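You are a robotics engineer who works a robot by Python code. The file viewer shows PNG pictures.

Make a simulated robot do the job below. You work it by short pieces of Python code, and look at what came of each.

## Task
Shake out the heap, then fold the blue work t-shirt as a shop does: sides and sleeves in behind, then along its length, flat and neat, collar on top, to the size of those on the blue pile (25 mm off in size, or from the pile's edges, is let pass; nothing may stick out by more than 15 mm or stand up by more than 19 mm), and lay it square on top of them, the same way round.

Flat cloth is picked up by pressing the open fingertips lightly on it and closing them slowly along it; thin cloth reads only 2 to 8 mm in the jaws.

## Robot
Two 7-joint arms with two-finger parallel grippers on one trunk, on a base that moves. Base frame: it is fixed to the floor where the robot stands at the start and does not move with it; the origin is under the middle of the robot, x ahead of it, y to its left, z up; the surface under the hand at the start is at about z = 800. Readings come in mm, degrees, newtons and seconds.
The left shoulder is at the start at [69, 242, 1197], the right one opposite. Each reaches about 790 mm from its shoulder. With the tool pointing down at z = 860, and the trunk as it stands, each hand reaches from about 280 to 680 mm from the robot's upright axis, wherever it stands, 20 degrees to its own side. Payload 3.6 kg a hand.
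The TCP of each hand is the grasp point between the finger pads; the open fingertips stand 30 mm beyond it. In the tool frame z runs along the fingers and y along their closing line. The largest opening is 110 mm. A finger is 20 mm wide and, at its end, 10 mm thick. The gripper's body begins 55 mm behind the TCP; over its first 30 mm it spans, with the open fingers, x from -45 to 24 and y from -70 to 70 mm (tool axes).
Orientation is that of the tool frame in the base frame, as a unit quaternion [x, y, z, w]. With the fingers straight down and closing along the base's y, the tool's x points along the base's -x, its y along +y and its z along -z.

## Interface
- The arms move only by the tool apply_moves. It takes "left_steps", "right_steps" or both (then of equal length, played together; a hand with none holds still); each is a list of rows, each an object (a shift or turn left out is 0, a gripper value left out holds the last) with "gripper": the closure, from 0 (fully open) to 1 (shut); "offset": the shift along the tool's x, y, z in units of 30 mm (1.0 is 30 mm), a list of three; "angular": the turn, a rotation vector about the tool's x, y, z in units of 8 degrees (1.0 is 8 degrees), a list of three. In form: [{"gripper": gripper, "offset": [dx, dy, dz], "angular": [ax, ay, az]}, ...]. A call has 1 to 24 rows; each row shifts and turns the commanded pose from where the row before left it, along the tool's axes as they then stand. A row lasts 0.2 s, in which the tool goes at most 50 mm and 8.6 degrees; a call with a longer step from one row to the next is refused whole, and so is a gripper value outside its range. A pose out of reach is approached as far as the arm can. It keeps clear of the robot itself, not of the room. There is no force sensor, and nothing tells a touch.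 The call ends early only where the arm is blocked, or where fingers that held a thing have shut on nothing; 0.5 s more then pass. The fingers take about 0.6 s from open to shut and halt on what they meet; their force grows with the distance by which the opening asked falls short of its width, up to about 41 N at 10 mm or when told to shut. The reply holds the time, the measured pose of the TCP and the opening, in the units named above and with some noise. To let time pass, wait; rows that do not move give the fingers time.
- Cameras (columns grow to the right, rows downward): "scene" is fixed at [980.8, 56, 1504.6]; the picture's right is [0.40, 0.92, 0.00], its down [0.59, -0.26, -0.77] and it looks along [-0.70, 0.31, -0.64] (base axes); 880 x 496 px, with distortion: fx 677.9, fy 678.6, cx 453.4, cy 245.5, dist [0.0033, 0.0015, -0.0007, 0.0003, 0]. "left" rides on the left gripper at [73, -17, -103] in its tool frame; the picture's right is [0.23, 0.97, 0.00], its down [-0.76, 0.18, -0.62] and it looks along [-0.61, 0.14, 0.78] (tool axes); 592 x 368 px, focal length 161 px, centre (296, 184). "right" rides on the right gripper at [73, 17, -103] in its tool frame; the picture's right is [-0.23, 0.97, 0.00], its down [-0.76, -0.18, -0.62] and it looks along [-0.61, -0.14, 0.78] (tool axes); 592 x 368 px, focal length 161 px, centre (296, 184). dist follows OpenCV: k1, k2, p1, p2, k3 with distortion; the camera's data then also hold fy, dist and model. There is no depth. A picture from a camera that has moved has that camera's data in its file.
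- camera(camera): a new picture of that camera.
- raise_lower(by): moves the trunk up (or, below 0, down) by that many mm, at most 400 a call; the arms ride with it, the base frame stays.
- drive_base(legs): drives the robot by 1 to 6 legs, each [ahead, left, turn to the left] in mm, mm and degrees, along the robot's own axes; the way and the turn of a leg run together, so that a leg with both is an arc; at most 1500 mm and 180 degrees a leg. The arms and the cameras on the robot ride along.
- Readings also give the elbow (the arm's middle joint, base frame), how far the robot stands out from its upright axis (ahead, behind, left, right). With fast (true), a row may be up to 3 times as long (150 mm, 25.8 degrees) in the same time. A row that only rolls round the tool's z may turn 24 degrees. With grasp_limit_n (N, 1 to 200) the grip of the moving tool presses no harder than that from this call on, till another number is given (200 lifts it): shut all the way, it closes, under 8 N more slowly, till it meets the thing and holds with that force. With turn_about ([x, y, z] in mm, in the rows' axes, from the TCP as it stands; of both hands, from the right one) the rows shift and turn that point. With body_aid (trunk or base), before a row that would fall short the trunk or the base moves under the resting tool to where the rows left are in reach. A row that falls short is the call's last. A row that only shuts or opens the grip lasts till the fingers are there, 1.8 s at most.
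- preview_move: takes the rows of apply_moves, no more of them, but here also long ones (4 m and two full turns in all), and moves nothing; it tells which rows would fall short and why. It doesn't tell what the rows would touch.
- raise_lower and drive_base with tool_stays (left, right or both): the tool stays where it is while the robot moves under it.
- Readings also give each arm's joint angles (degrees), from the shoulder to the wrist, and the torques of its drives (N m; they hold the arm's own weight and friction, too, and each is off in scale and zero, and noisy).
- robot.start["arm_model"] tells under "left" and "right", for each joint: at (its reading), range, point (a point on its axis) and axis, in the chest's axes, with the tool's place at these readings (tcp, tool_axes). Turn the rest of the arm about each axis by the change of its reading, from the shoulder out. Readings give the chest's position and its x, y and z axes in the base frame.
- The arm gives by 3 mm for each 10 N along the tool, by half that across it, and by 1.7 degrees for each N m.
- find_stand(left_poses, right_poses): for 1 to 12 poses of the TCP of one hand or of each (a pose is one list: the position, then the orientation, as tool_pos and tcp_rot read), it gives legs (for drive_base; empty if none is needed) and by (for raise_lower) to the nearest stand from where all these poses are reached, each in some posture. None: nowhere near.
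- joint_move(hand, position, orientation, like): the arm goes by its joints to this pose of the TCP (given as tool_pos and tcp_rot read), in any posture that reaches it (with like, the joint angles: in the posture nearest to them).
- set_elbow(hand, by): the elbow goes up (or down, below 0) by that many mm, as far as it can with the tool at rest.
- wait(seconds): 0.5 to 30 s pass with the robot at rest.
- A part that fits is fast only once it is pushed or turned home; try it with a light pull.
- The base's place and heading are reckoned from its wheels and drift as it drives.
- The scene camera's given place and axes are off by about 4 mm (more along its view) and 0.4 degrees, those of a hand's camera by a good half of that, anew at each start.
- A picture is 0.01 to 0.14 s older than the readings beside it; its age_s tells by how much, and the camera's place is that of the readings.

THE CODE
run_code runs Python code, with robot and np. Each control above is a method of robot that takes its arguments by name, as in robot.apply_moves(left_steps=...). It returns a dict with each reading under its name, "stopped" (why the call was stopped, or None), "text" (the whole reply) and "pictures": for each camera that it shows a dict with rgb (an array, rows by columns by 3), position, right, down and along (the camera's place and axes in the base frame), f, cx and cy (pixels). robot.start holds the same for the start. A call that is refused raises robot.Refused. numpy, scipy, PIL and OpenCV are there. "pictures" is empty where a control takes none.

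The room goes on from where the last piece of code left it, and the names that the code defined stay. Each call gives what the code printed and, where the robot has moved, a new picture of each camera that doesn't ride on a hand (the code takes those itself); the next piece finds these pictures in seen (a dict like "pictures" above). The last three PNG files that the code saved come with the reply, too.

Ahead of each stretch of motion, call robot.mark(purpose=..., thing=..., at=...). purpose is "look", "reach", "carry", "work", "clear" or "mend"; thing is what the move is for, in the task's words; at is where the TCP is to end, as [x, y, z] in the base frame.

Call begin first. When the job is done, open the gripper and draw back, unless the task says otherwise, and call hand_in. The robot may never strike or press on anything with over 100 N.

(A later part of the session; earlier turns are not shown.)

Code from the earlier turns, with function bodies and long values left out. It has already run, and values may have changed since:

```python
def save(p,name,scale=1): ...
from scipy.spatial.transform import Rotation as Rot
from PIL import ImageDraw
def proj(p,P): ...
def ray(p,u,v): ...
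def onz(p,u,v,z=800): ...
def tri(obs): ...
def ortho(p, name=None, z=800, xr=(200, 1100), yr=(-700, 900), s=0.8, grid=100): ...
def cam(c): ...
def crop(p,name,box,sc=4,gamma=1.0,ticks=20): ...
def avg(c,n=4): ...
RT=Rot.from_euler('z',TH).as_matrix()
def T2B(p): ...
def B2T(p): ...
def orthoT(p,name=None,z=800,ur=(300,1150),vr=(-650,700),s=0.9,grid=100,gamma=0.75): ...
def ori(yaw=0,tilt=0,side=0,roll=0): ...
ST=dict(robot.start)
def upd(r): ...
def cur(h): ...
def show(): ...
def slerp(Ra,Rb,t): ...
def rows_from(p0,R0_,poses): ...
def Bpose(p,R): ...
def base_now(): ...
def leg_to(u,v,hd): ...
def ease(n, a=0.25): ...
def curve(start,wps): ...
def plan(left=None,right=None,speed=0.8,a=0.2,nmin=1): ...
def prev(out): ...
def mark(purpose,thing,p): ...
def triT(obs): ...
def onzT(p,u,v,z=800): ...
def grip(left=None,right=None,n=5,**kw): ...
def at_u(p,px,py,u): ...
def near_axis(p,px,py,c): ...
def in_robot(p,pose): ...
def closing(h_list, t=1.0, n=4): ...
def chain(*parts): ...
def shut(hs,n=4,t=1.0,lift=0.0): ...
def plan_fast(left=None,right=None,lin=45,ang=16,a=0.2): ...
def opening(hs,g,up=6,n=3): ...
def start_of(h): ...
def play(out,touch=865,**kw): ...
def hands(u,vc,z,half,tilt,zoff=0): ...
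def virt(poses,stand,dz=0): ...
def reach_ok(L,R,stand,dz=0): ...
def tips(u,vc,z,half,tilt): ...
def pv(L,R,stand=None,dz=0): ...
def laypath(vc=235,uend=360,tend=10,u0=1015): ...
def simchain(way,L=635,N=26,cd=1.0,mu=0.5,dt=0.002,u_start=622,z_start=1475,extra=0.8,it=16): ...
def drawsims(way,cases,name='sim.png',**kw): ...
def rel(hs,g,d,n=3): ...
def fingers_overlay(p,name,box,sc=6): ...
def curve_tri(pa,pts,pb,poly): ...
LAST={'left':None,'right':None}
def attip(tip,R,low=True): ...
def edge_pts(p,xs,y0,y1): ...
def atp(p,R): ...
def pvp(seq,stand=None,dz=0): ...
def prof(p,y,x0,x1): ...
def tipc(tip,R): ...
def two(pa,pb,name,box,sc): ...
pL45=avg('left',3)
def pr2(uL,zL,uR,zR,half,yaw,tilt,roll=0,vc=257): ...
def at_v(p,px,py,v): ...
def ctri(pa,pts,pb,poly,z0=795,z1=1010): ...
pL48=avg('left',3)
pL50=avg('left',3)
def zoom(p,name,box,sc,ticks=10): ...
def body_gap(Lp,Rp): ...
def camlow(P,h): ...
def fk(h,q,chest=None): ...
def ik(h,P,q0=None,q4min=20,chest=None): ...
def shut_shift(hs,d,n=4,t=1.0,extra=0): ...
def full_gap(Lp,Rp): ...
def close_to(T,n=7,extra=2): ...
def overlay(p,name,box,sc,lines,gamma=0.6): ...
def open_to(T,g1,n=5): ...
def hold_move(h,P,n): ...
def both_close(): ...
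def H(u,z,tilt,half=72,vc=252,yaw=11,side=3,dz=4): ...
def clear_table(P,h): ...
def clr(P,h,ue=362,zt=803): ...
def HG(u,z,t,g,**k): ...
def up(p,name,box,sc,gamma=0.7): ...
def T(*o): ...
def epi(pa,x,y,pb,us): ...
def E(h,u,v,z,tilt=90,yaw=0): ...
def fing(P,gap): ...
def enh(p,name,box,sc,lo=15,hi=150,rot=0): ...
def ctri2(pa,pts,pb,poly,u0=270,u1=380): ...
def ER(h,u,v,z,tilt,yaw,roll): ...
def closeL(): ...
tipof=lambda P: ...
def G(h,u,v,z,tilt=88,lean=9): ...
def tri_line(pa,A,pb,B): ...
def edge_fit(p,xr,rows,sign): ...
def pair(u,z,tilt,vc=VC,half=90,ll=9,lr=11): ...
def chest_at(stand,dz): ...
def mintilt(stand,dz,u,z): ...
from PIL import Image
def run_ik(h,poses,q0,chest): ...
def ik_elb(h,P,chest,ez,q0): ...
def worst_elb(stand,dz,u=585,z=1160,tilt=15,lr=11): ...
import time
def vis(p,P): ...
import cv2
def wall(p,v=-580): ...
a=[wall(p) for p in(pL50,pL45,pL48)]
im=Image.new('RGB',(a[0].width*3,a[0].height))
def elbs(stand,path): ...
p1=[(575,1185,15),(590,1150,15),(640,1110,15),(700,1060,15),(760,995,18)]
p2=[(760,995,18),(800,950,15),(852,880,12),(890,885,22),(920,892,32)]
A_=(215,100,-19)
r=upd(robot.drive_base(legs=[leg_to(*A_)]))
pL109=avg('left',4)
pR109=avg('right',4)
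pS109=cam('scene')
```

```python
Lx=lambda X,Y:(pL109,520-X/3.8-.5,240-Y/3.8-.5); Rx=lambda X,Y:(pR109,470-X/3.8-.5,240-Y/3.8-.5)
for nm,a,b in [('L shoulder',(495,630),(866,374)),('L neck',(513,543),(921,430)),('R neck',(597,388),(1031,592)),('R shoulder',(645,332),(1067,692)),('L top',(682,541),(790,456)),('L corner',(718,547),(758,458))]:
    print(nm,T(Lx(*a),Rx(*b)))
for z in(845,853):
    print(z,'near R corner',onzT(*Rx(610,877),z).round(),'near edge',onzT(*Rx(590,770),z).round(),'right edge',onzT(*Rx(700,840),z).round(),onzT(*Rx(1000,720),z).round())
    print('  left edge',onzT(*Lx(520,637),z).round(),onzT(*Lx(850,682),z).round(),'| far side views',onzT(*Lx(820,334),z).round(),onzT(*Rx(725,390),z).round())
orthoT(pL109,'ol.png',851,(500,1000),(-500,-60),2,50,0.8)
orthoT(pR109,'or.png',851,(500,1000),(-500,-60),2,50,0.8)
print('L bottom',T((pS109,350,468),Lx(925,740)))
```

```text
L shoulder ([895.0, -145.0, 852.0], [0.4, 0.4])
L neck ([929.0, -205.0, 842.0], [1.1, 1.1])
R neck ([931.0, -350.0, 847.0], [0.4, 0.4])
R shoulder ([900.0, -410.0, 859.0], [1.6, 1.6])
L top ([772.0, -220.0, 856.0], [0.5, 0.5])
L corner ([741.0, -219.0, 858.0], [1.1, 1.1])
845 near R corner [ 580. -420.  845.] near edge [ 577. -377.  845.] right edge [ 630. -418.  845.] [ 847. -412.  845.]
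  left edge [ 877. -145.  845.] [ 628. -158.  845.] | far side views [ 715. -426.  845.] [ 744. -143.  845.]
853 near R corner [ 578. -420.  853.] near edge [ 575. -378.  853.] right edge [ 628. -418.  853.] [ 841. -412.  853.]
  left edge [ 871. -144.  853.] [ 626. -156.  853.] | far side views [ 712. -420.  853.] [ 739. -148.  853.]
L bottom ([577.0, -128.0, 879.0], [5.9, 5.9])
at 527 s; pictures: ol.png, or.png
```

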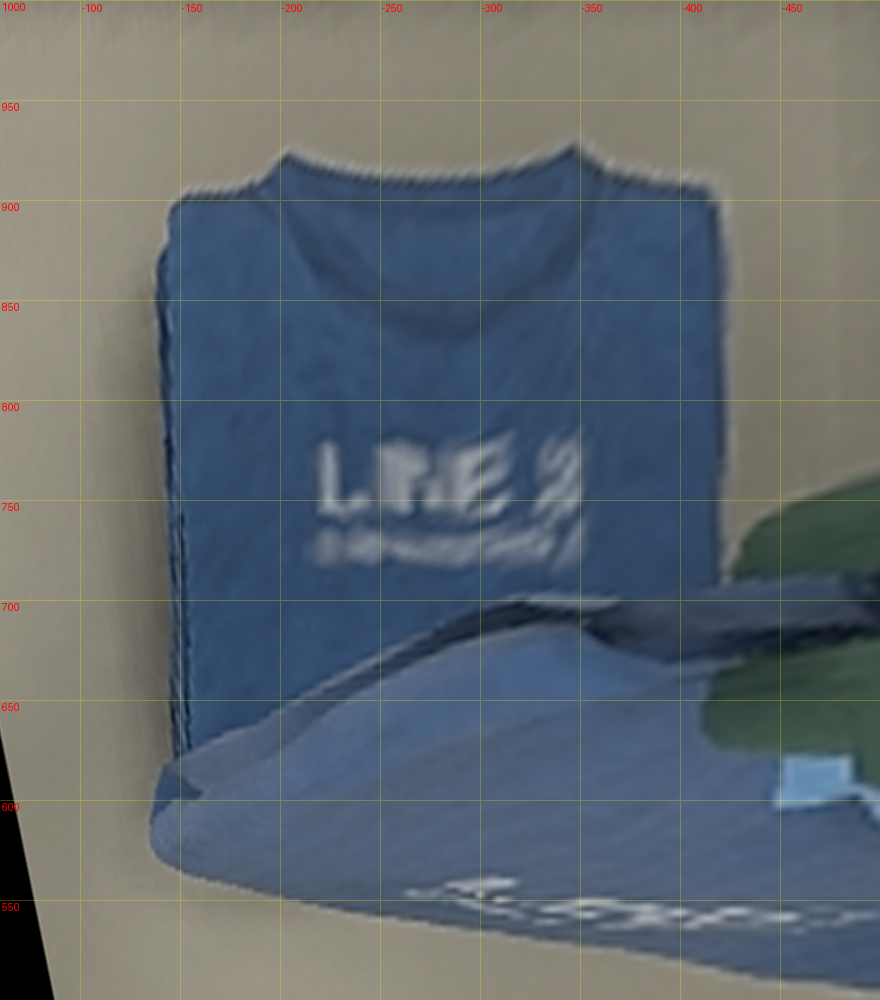

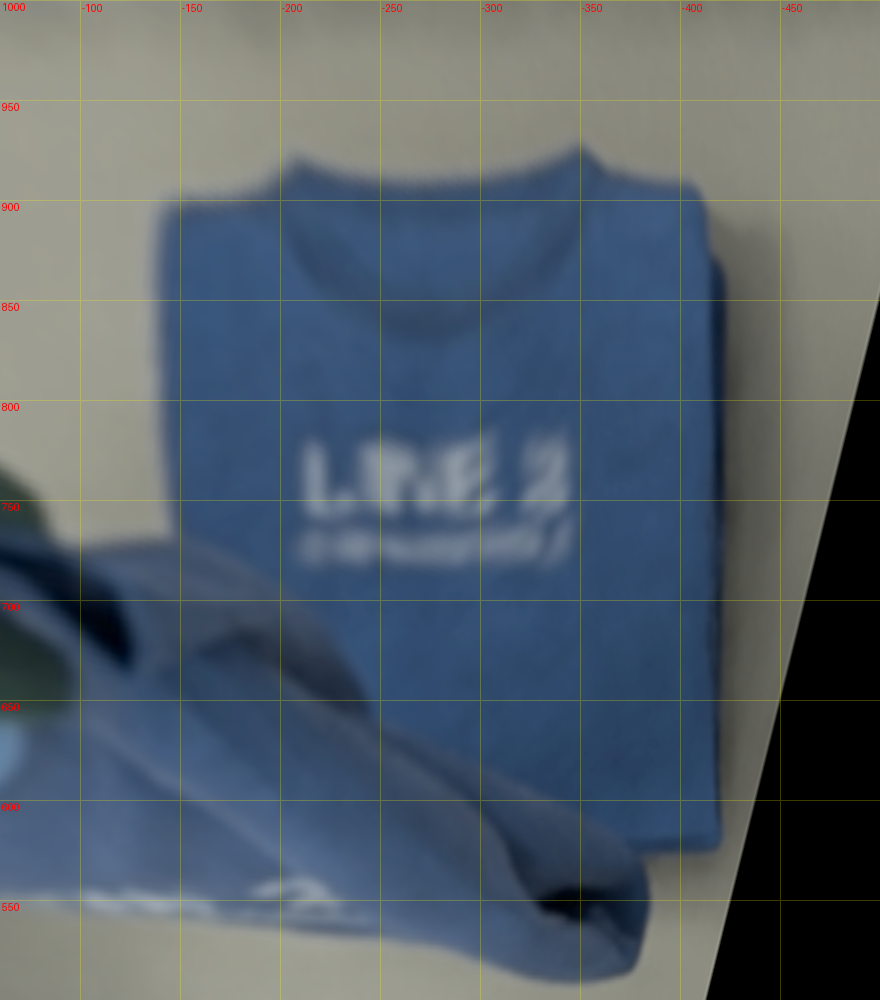

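```python
def pairY(u,z,tilt,vc,yaw,half=90):
    L,R=pair(u,z,tilt,vc,half); A=Rot.from_euler('z',yaw,degrees=True).as_matrix(); c=np.array([u,vc,0.])
    return tuple((A@(np.asarray(P[0])-c)+c,A@P[1]) for P in(L,R))
def both(ws,g=1.0,**k):
    Ps=[pairY(*w) for w in ws]
    return plan(left=[(*P[0],g) for P in Ps],right=[(*P[1],g) for P in Ps],**k)
full=[(566,1182,14,-288,9),(585,1140,14,-288,8),(635,1115,14,-287,5),(685,1088,14,-287,3),(742,1038,14,-286,2),(800,972,18,-285,2)]
print(pv([pairY(*w)[0] for w in full],[pairY(*w)[1] for w in full]))
o=both(full[:1],speed=0.25,nmin=6); t=prev(o); print(len(o['left']),t)
if 'every row' in t:
    mark('carry','folded blue work t-shirt',(559,-288,1210))
    play(o); show()
    time.sleep(2.3)
    pL110=avg('left',4); pR110=avg('right',4); pS110=cam('scene')
    up(pL110,'l.png',(200,0,420,200),5,0.8)
    up(pR110,'r.png',(170,0,390,200),5,0.8)
```

```text
every row is in reach
6 every row is in reach
left [ 543.4 -195.3 1210.3] z [ 0.26 -0.12 -0.96] y [0.96 0.15 0.24] gap 4.9 q [ 135.  -18.  -89.   66.  145. -111.   58.] elb [ 543.  110. 1356.]
right [ 573.2 -383.1 1210.5] z [ 0.21  0.22 -0.95] y [-0.96 -0.15 -0.25] gap 5.2 q [ 110.   60.  -68.   89.  158. -137.  -30.] elb [ 292. -454. 1234.]
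base [217.7  98. ] -18.8 chest [ 269.   79. 1188.] trunk [-302.0, 461.0] t 529.1 stopped None
at 530 s; pictures: scene, l.png, r.png
```

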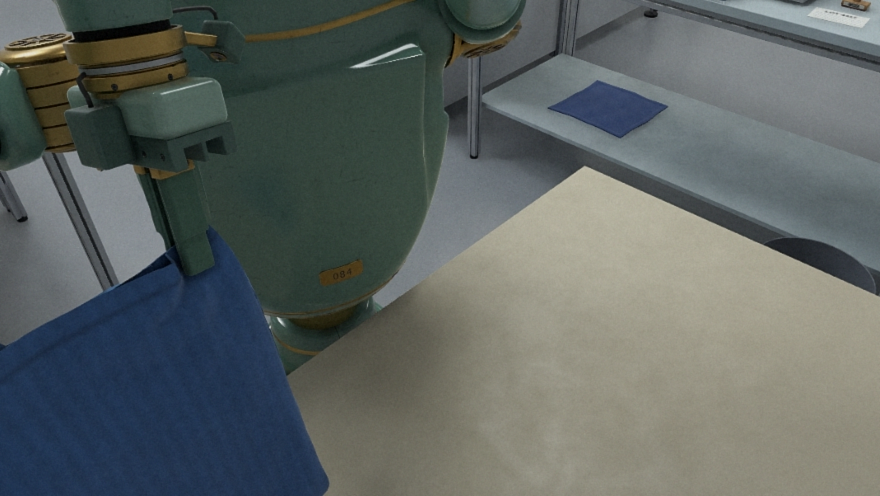

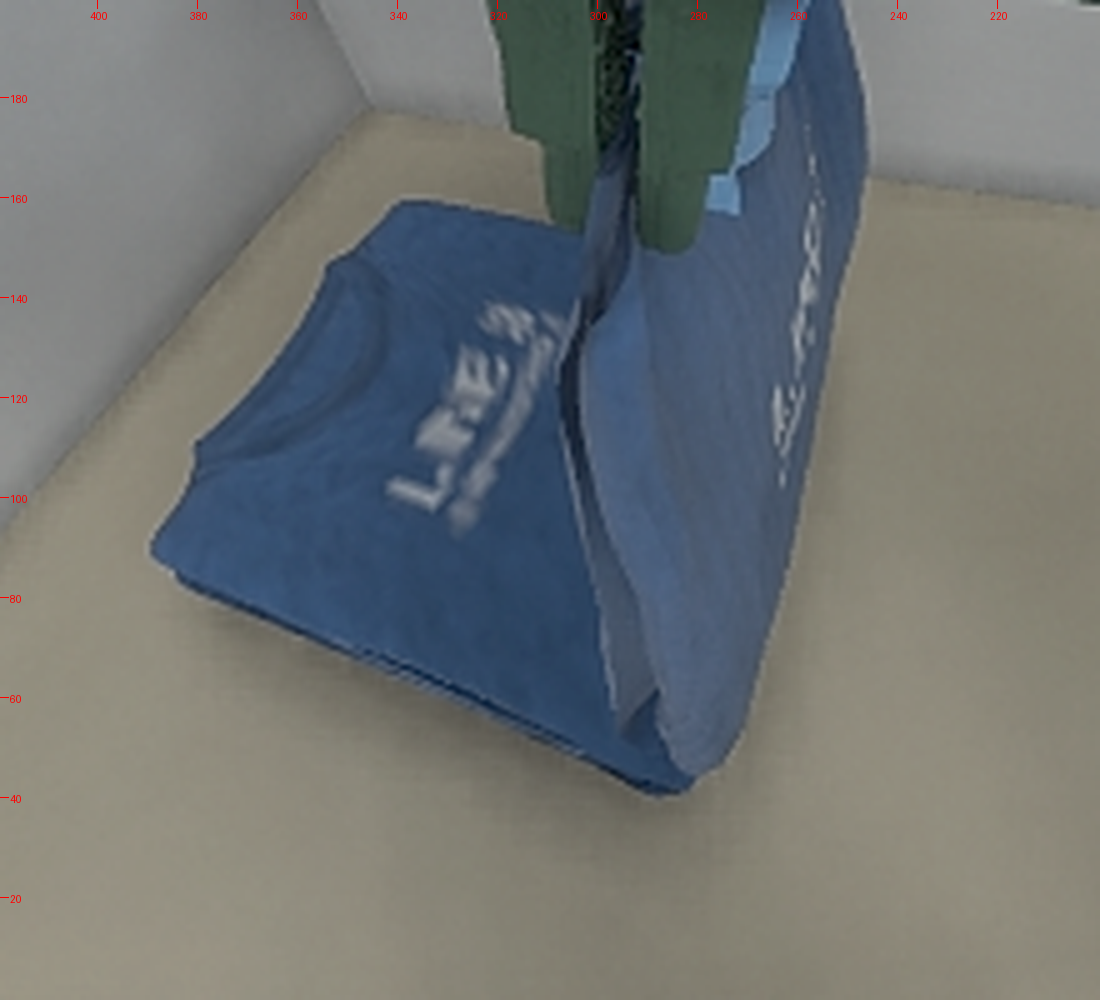

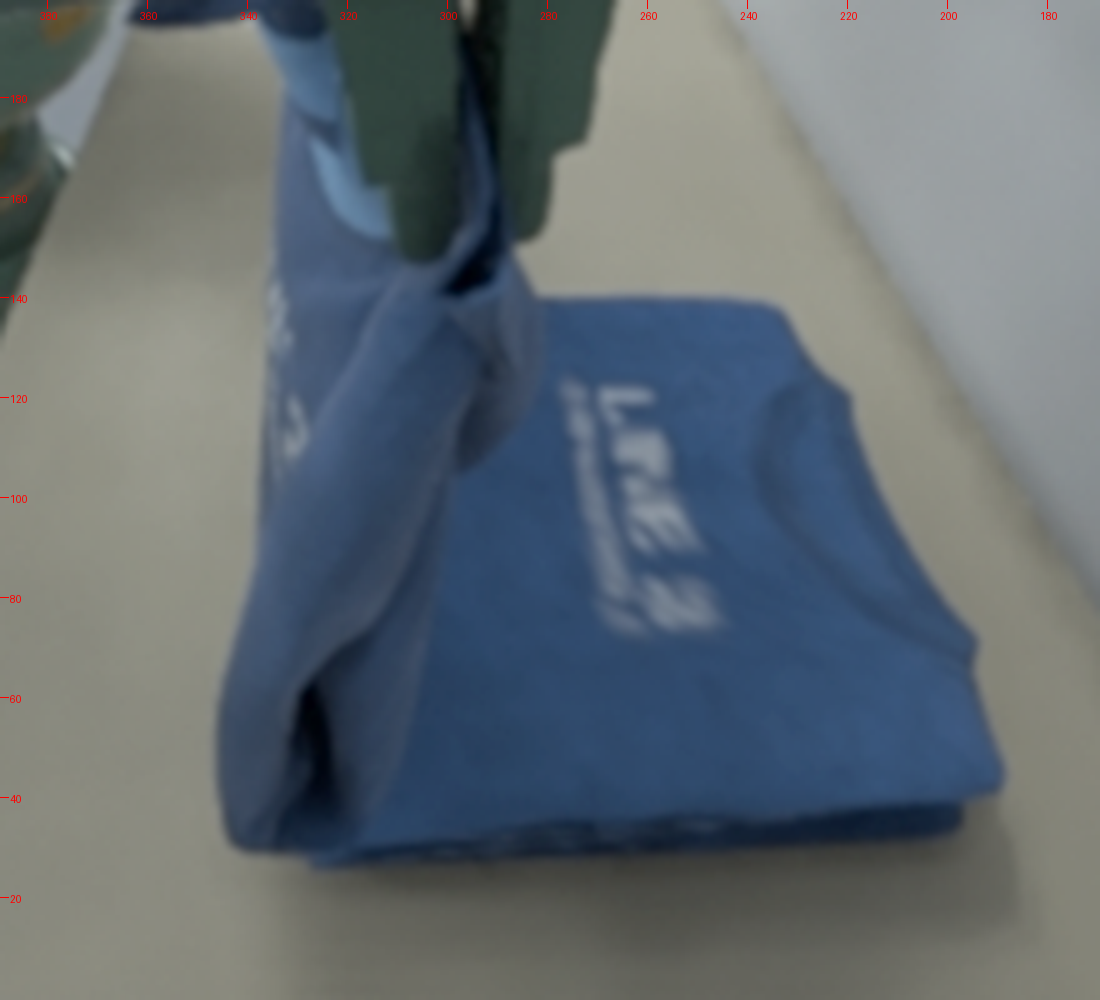

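```python
Lx=lambda X,Y:(pL110,420-X/5-.5,200-Y/5-.5); Rx=lambda X,Y:(pR110,390-X/5-.5,200-Y/5-.5)
print('pile near L',onzT(*Lx(680,790),850).round(),'left edge',onzT(*Lx(640,775),853).round(),onzT(*Lx(180,568),853).round())
print('pile near R',onzT(*Rx(312,860),850).round(),'right edge',onzT(*Rx(500,838),856).round(),onzT(*Rx(995,792),858).round())
for z in(865,880): print(z,'L corner',[onzT(*Lx(*p),z).round() for p in((625,735),(690,772),(740,740))])
for z in(890,905): print(z,'R corner',[onzT(*Rx(*p),z).round() for p in((230,840),(290,850),(350,835))])
for nm,a,b in [('L shoulder',(150,548),(778,306)),('L neck',(196,443),(851,398)),('R neck',(328,264),(978,640)),('R shoulder',(400,203),(1004,785))]:
    print(nm,T(Lx(*a),Rx(*b)))
```

```text
pile near L [ 577. -156.  850.] left edge [ 594. -155.  853.] [ 872. -146.  853.]
pile near R [ 581. -420.  850.] right edge [ 656. -418.  856.] [ 893. -413.  858.]
865 L corner [array([ 602., -164.,  865.]), array([ 572., -162.,  865.]), array([ 555., -179.,  865.])]
880 L corner [array([ 598., -162.,  880.]), array([ 569., -160.,  880.]), array([ 553., -177.,  880.])]
890 R corner [array([ 549., -418.,  890.]), array([ 570., -422.,  890.]), array([ 592., -419.,  890.])]
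905 R corner [array([ 549., -421.,  905.]), array([ 570., -424.,  905.]), array([ 590., -421.,  905.])]
L shoulder ([891.0, -148.0, 861.0], [0.6, 0.6])
L neck ([929.0, -208.0, 844.0], [0.4, 0.4])
R neck ([931.0, -350.0, 847.0], [1.1, 1.1])
R shoulder ([899.0, -411.0, 857.0], [0.8, 0.8])
at 530 s; pictures: none, as the robot has not moved
```

```python
ws=[(570,1162,14,-285,9),(594,1137,14,-285,9),(640,1112,14,-285,6),(688,1085,14,-285,3),(742,1038,14,-284,2),(800,972,18,-284,2)]
o=both(ws,speed=0.36); t=prev(o); print(len(o['left']),t)
if 'every row' in t:
    mark('carry','folded blue work t-shirt',(790,-284,1000))
    play(o); show()
    time.sleep(0.5)
    pL111=avg('left',4); pR111=avg('right',4); pS111=cam('scene')
    up(pL111,'l.png',(90,0,450,240),4,0.8)
    up(pR111,'r.png',(150,0,510,240),4,0.8)
```

```text
19 every row is in reach
left [ 787.3 -189.4 1000.6] z [ 0.31 -0.15 -0.94] y [0.95 0.03 0.3 ] gap 4.9 q [ 99. -17. -94.  35. 106. -88.   8.] elb [ 602.   99. 1187.]
right [ 793.5 -379.3 1000.5] z [ 0.29  0.2  -0.94] y [-0.95 -0.04 -0.3 ] gap 5.2 q [  89.   22.  -58.   34.  108. -100.  -73.] elb [ 461. -339. 1153.]
base [217.7  98. ] -18.8 chest [ 269.   80. 1188.] trunk [-302.0, 461.0] t 535.3 stopped None
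at 538 s; pictures: scene, l.png, r.png
```

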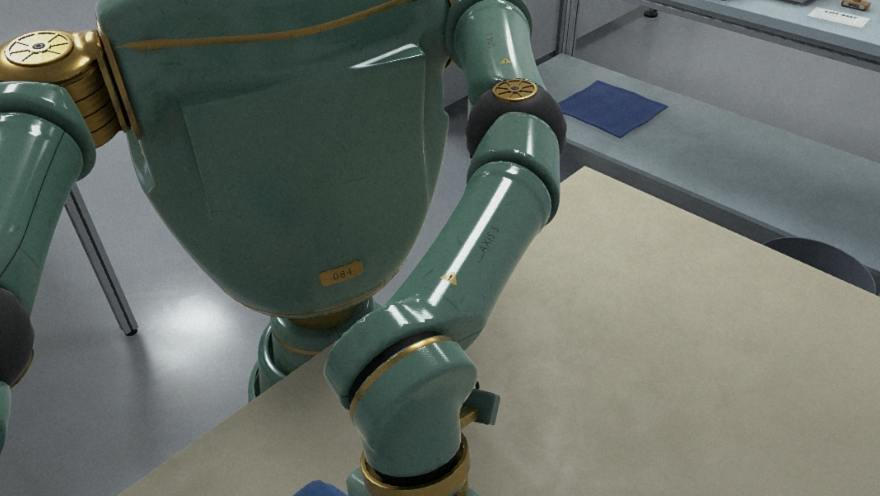

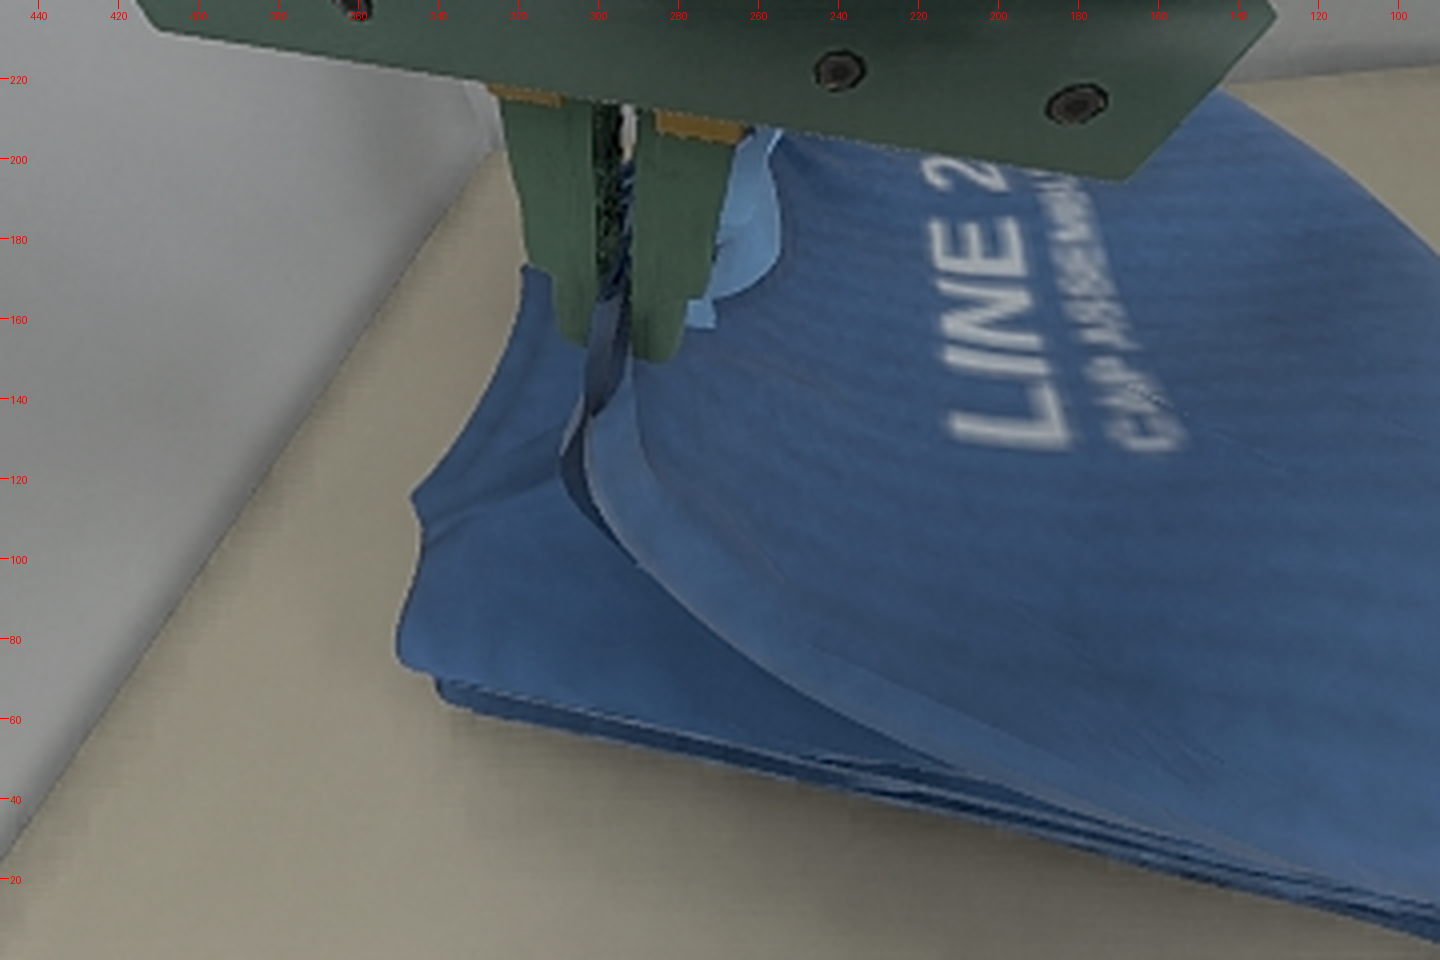

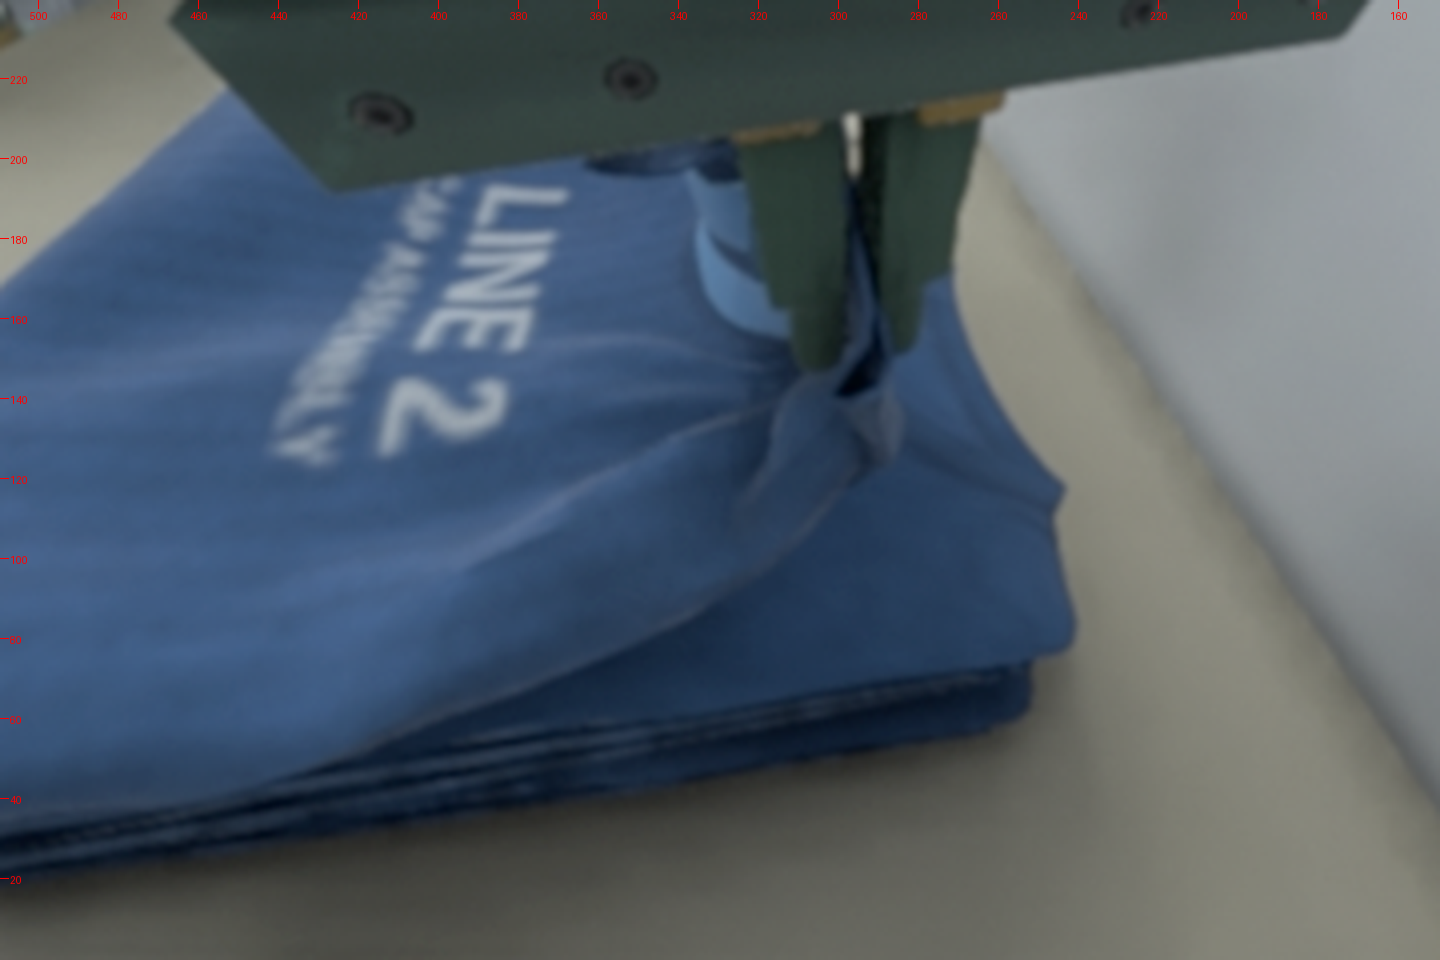

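```python
up(pL111,'l.png',(0,0,330,260),4,0.8)
up(pR111,'r.png',(262,0,592,260),4,0.8)
a=[]
for p in(pL111,pR111):
    orthoT(p,'o.png',872,(500,960),(-480,-90),2,50,0.8); a.append(Image.open('o.png').copy())
im=Image.new('RGB',(a[0].width*2,a[0].height)); im.paste(a[0],(0,0)); im.paste(a[1],(a[0].width,0)); im.save('o.png')
```

```text
at 538 s; pictures: l.png, r.png, o.png
```

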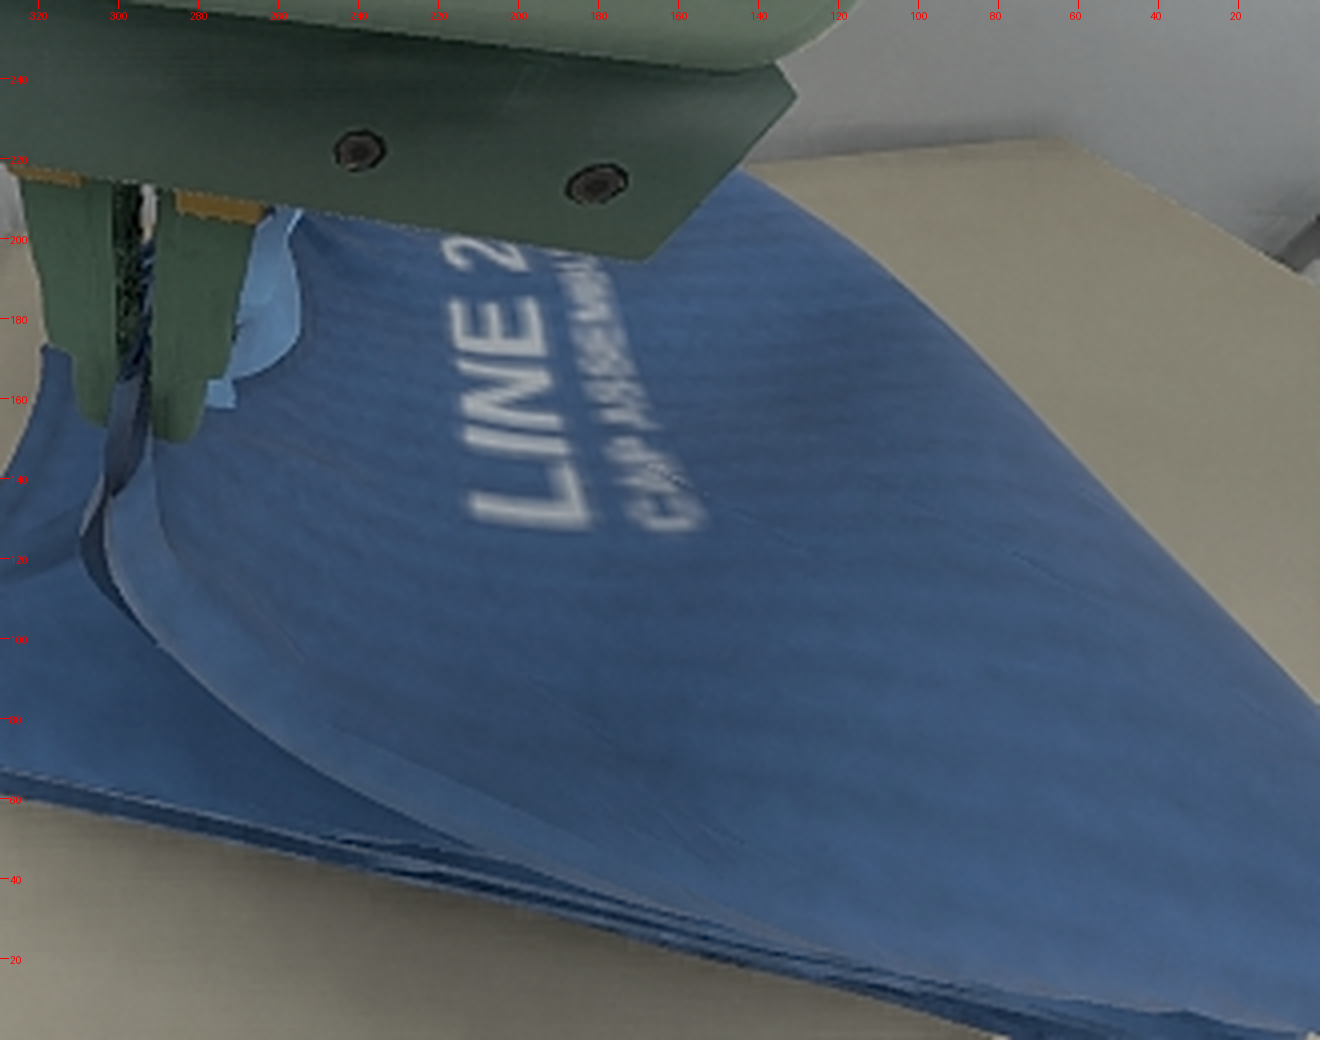

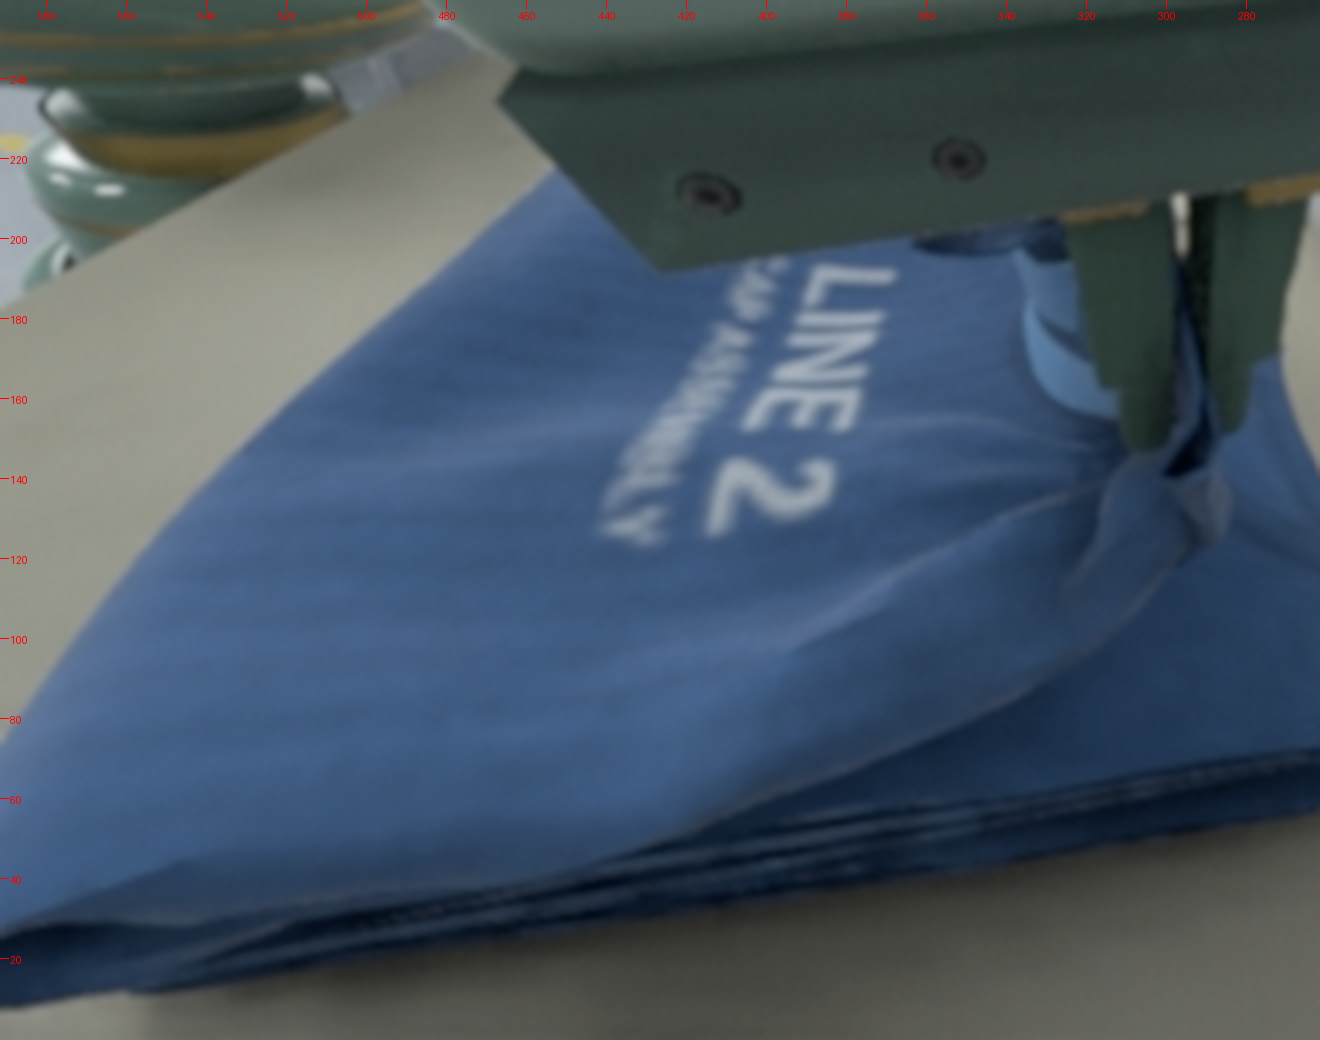

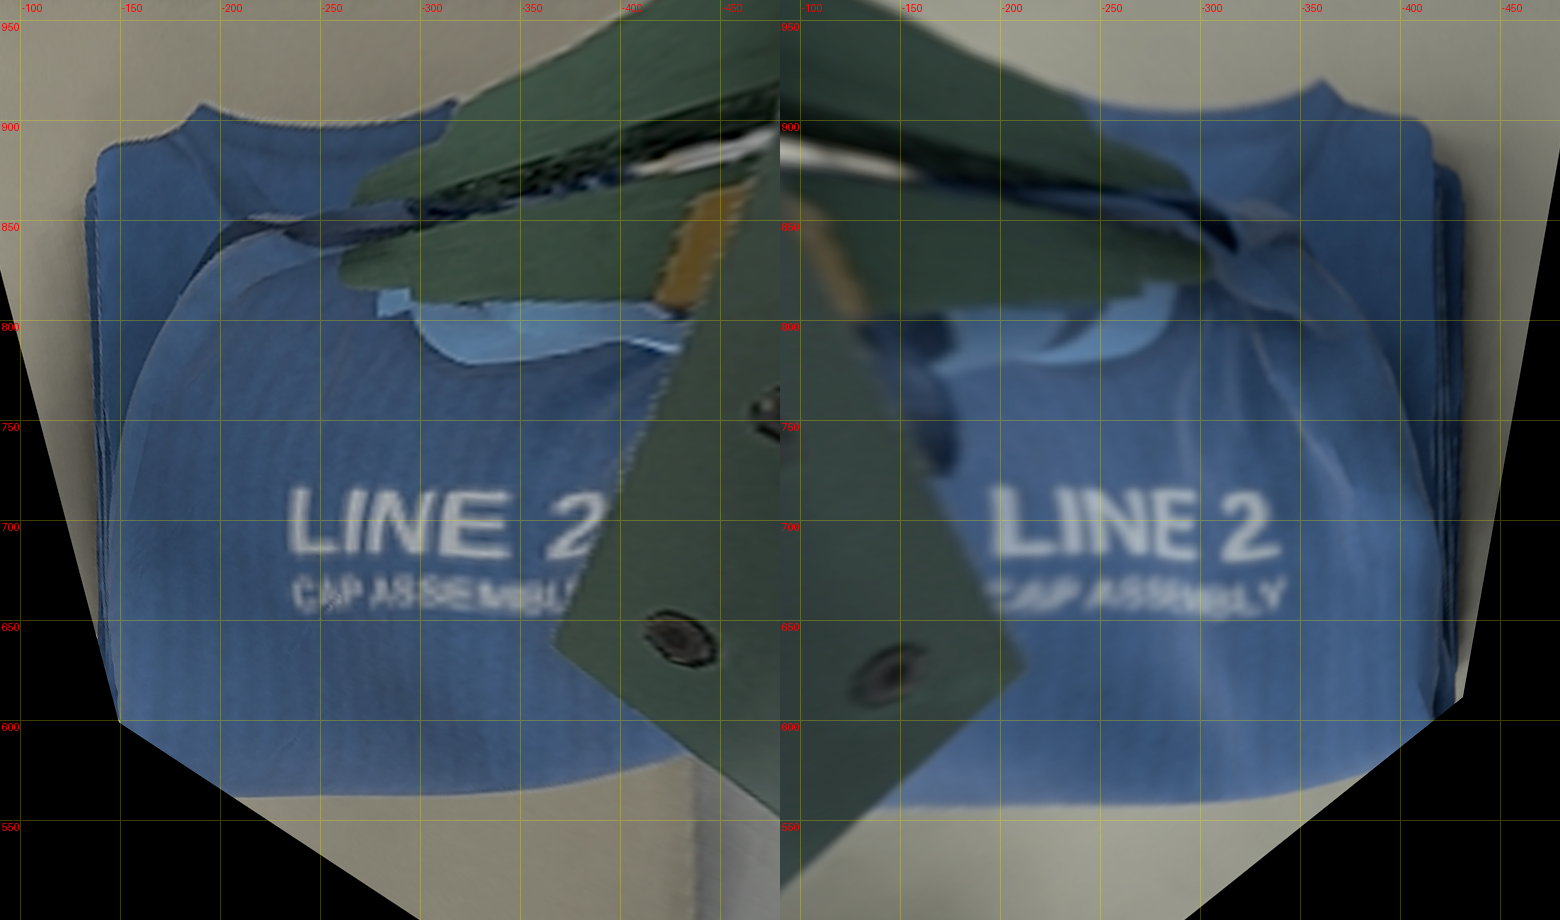

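```python
for a,b,nm in [((0,0),(0,0),'')][:0]: pass
Lx=lambda X,Y:(pL111,330-X/4-.5,260-Y/4-.5); Rx=lambda X,Y:(pR111,592-X/4-.5,260-Y/4-.5)
print('L top',T(Lx(470,508),Rx(895,274)),'L corner',T(Lx(588,525),Rx(820,268)),'C',T(Lx(680,530),Rx(772,252)))
def elbY(stand,w):
    ch=chest_at(stand,0); P=pairY(*w)[1]
    return round(min(ik_elb('right',P,ch,ez,[95,30,-60,60,110,-100,-60])[2][3][1] for ez in(1120,1180,1240)))
for B in [(240,15,-14),(240,25,-14),(242,25,-15),(245,35,-15)]:
    p2=[(800,972,18,-284,2),(838,920,16,-284,2),(860,882,16,-284,2),(890,886,26,-284,2),(925,892,38,-284,2)]
    print(B,elbY(B,p2[0]),pv([pairY(*w)[0] for w in p2],[pairY(*w)[1] for w in p2],B,0))
```

```text
L top ([720.0, -226.0, 892.0], [0.8, 0.8]) L corner ([690.0, -224.0, 891.0], [0.7, 0.7]) C ([671.0, -221.0, 895.0], [1.2, 1.2])
(240, 15, -14) -479 every row is in reach
(240, 25, -14) -470 every row is in reach
(242, 25, -15) -468 every row is in reach
(245, 35, -15) -462 every row is in reach
at 539 s; pictures: scene
```

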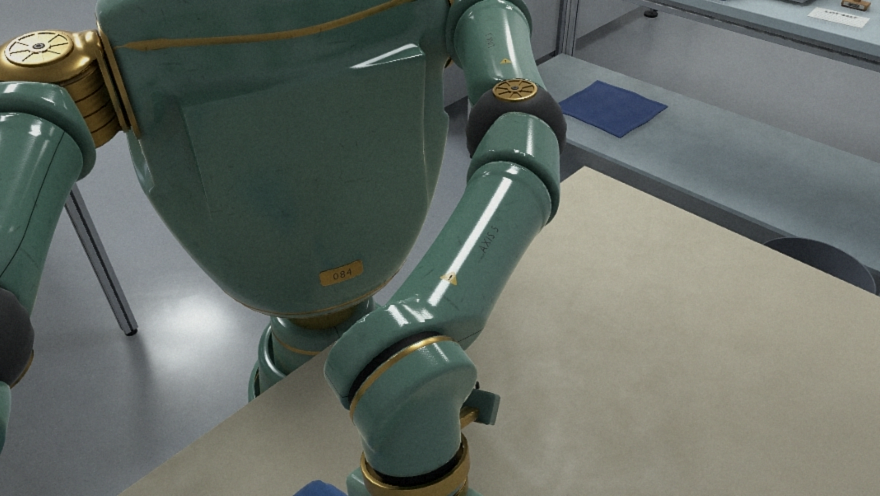

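```python
B_=(241,25,-15)
mark('carry','folded blue work t-shirt',(850,-284,912))
r=upd(robot.drive_base(legs=[leg_to(*B_)],tool_stays='both')); LAST['left']=LAST['right']=None
show()
pL112=avg('left',3); pR112=avg('right',3)
a=[]
for p in(pL112,pR112):
    orthoT(p,'o.png',856,(500,960),(-480,-90),2,50,0.8); a.append(Image.open('o.png').copy())
im=Image.new('RGB',(a[0].width*2,a[0].height)); im.paste(a[0],(0,0)); im.paste(a[1],(a[0].width,0)); im.save('o.png')
a=[]
for p in(pL111,pR111):
    orthoT(p,'o2.png',856,(500,960),(-480,-90),2,50,0.8); a.append(Image.open('o2.png').copy())
im=Image.new('RGB',(a[0].width*2,a[0].height)); im.paste(a[0],(0,0)); im.paste(a[1],(a[0].width,0)); im.save('o2.png')
```

```text
left [ 786.5 -189.1 1000.9] z [ 0.31 -0.15 -0.94] y [0.95 0.03 0.31] gap 4.9 q [103.  -2. -98.  66. 106. -88.  22.] elb [ 663.  120. 1207.]
right [ 792.3 -379.2 1000.6] z [ 0.29  0.2  -0.93] y [-0.95 -0.04 -0.31] gap 5.2 q [  82.   37.  -60.   71.  109. -101.  -49.] elb [ 455. -455. 1122.]
base [238.8  26. ] -15.0 chest [ 293.   10. 1188.] trunk [-301.0, 462.0] t 541.9 stopped None
at 542 s; pictures: scene, o.png, o2.png
```

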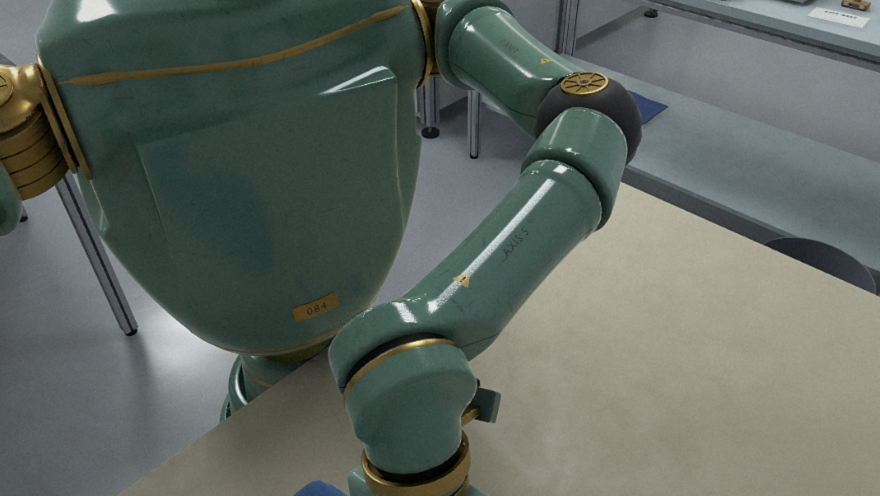

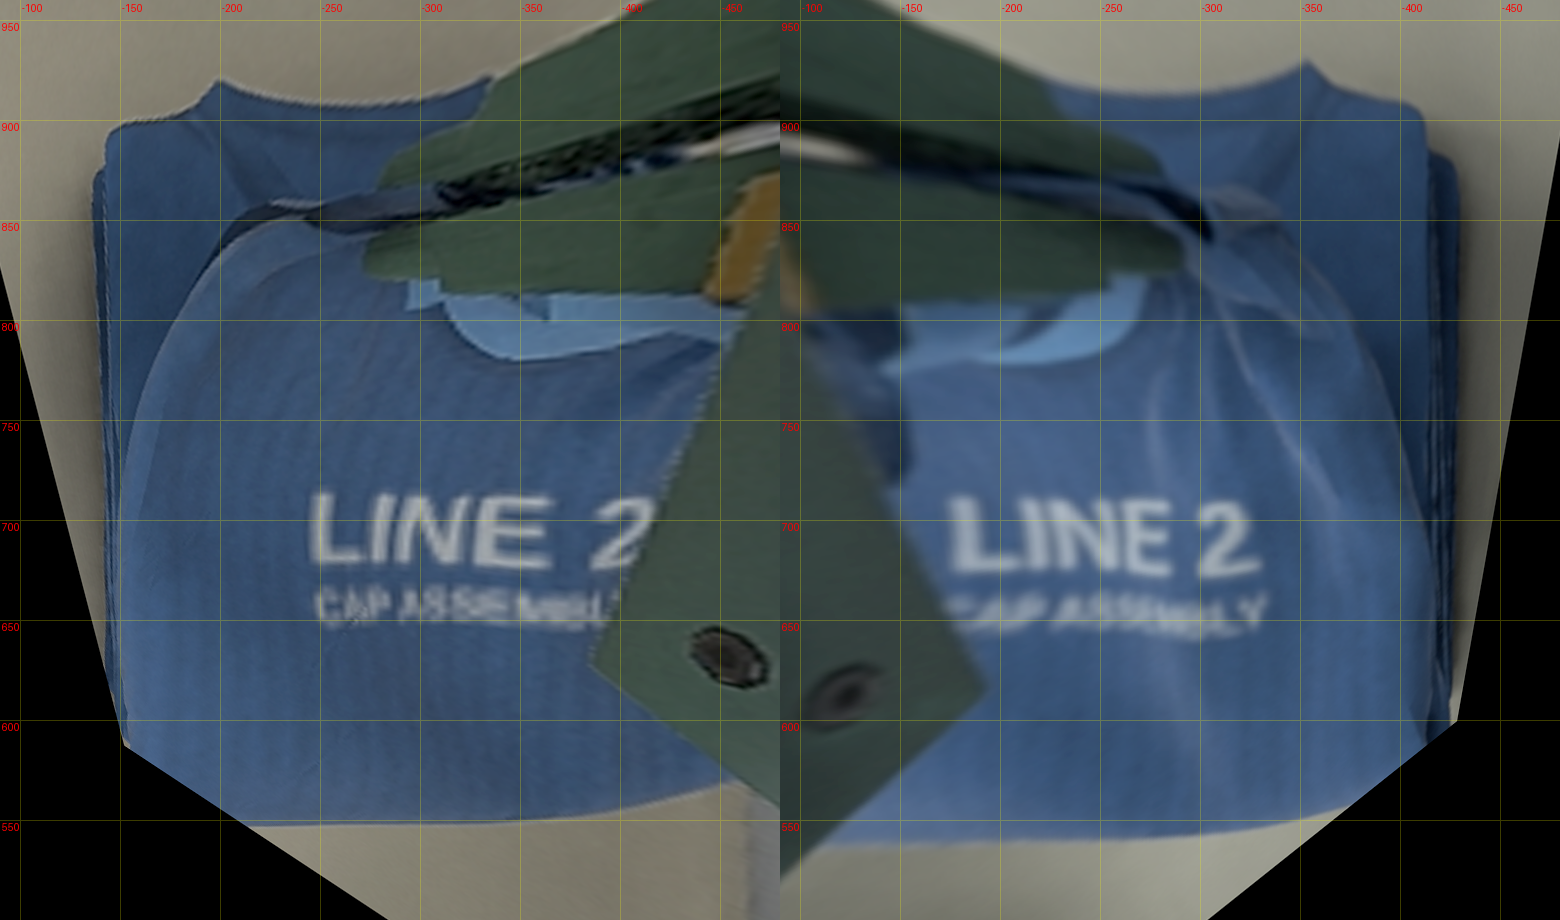

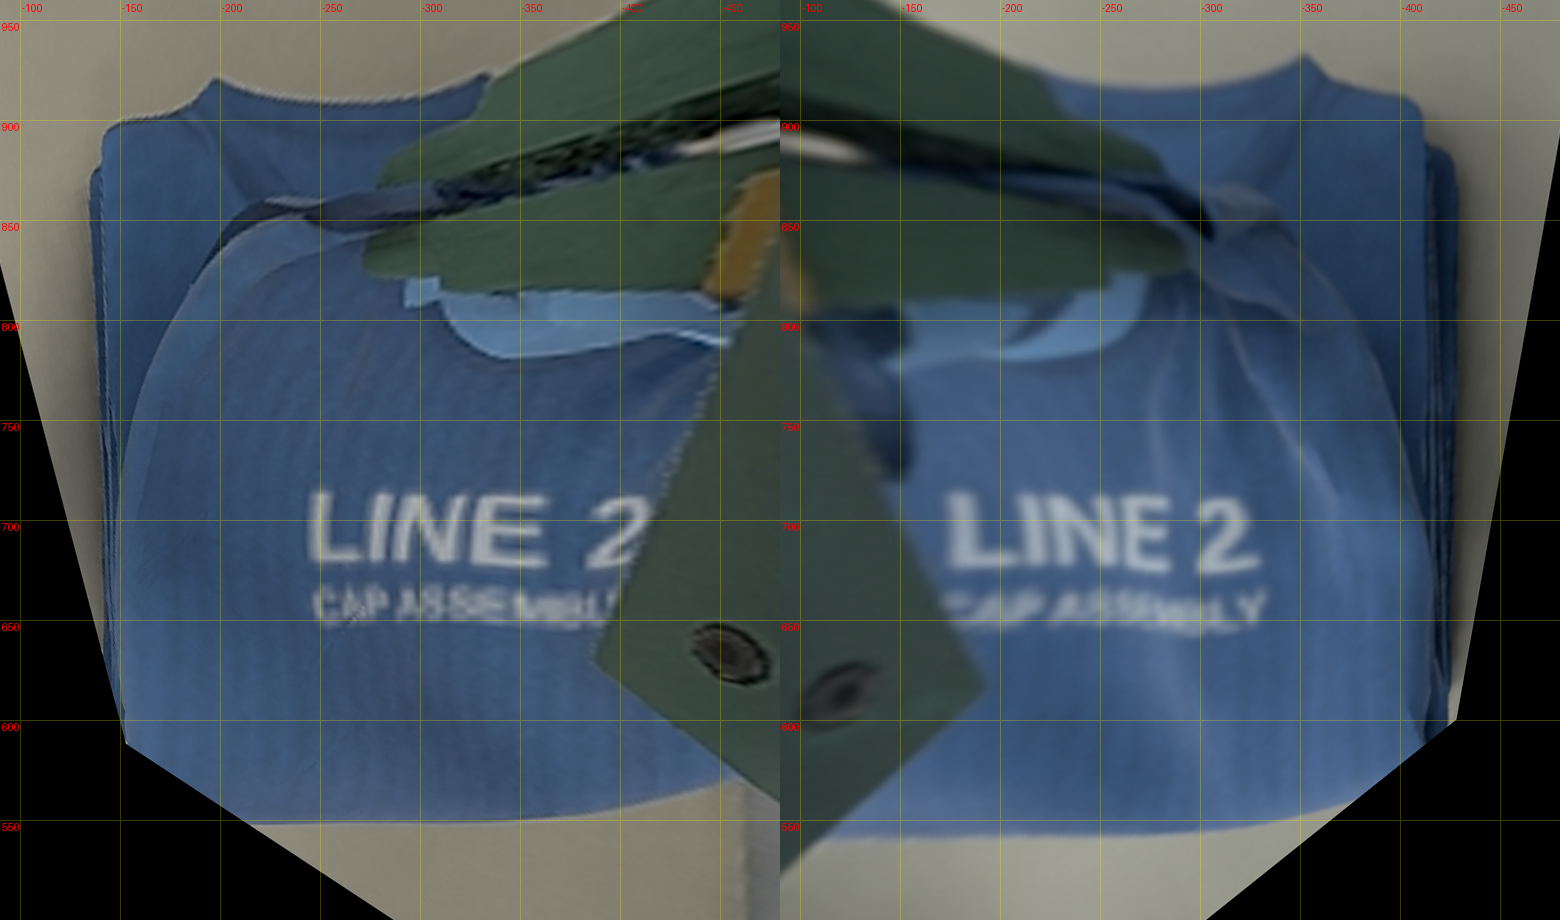

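```python
ws=[(832,928,16,-284,2),(853,886,16,-284,2)]
o=both(ws,speed=0.3); t=prev(o); print(len(o['left']),t)
def duo(pa,pb,name,z,ur=(520,980),vr=(-480,-90),s=2,g=0.8):
    a=[]
    for p in(pa,pb):
        orthoT(p,name,z,ur,vr,s,50,g); a.append(Image.open(name).copy())
    im=Image.new('RGB',(a[0].width*2,a[0].height)); im.paste(a[0],(0,0)); im.paste(a[1],(a[0].width,0)); im.save(name)
if 'every row' in t:
    play(o,touch=0); show()
    pL113=avg('left',4); pR113=avg('right',4)
    up(pL113,'l.png',(0,0,420,330),3.4,0.8)
    up(pR113,'r.png',(172,0,592,330),3.4,0.8)
    duo(pL113,pR113,'o.png',885)
```

```text
7 every row is in reach
left [ 840.4 -190.1  915.1] z [ 0.28 -0.14 -0.95] y [0.96 0.03 0.28] gap 4.9 q [ 91. -10. -97.  40. 100. -79.   2.] elb [ 641.   84. 1143.]
right [ 848.  -379.7  915.7] z [ 0.27  0.2  -0.94] y [-0.96 -0.04 -0.28] gap 5.2 q [ 81.  20. -59.  38. 100. -90. -70.] elb [ 510. -382. 1106.]
base [238.8  26. ] -15.0 chest [ 292.   10. 1188.] trunk [-301.0, 462.0] t 543.9 stopped None
at 544 s; pictures: scene, l.png, r.png, o.png
```

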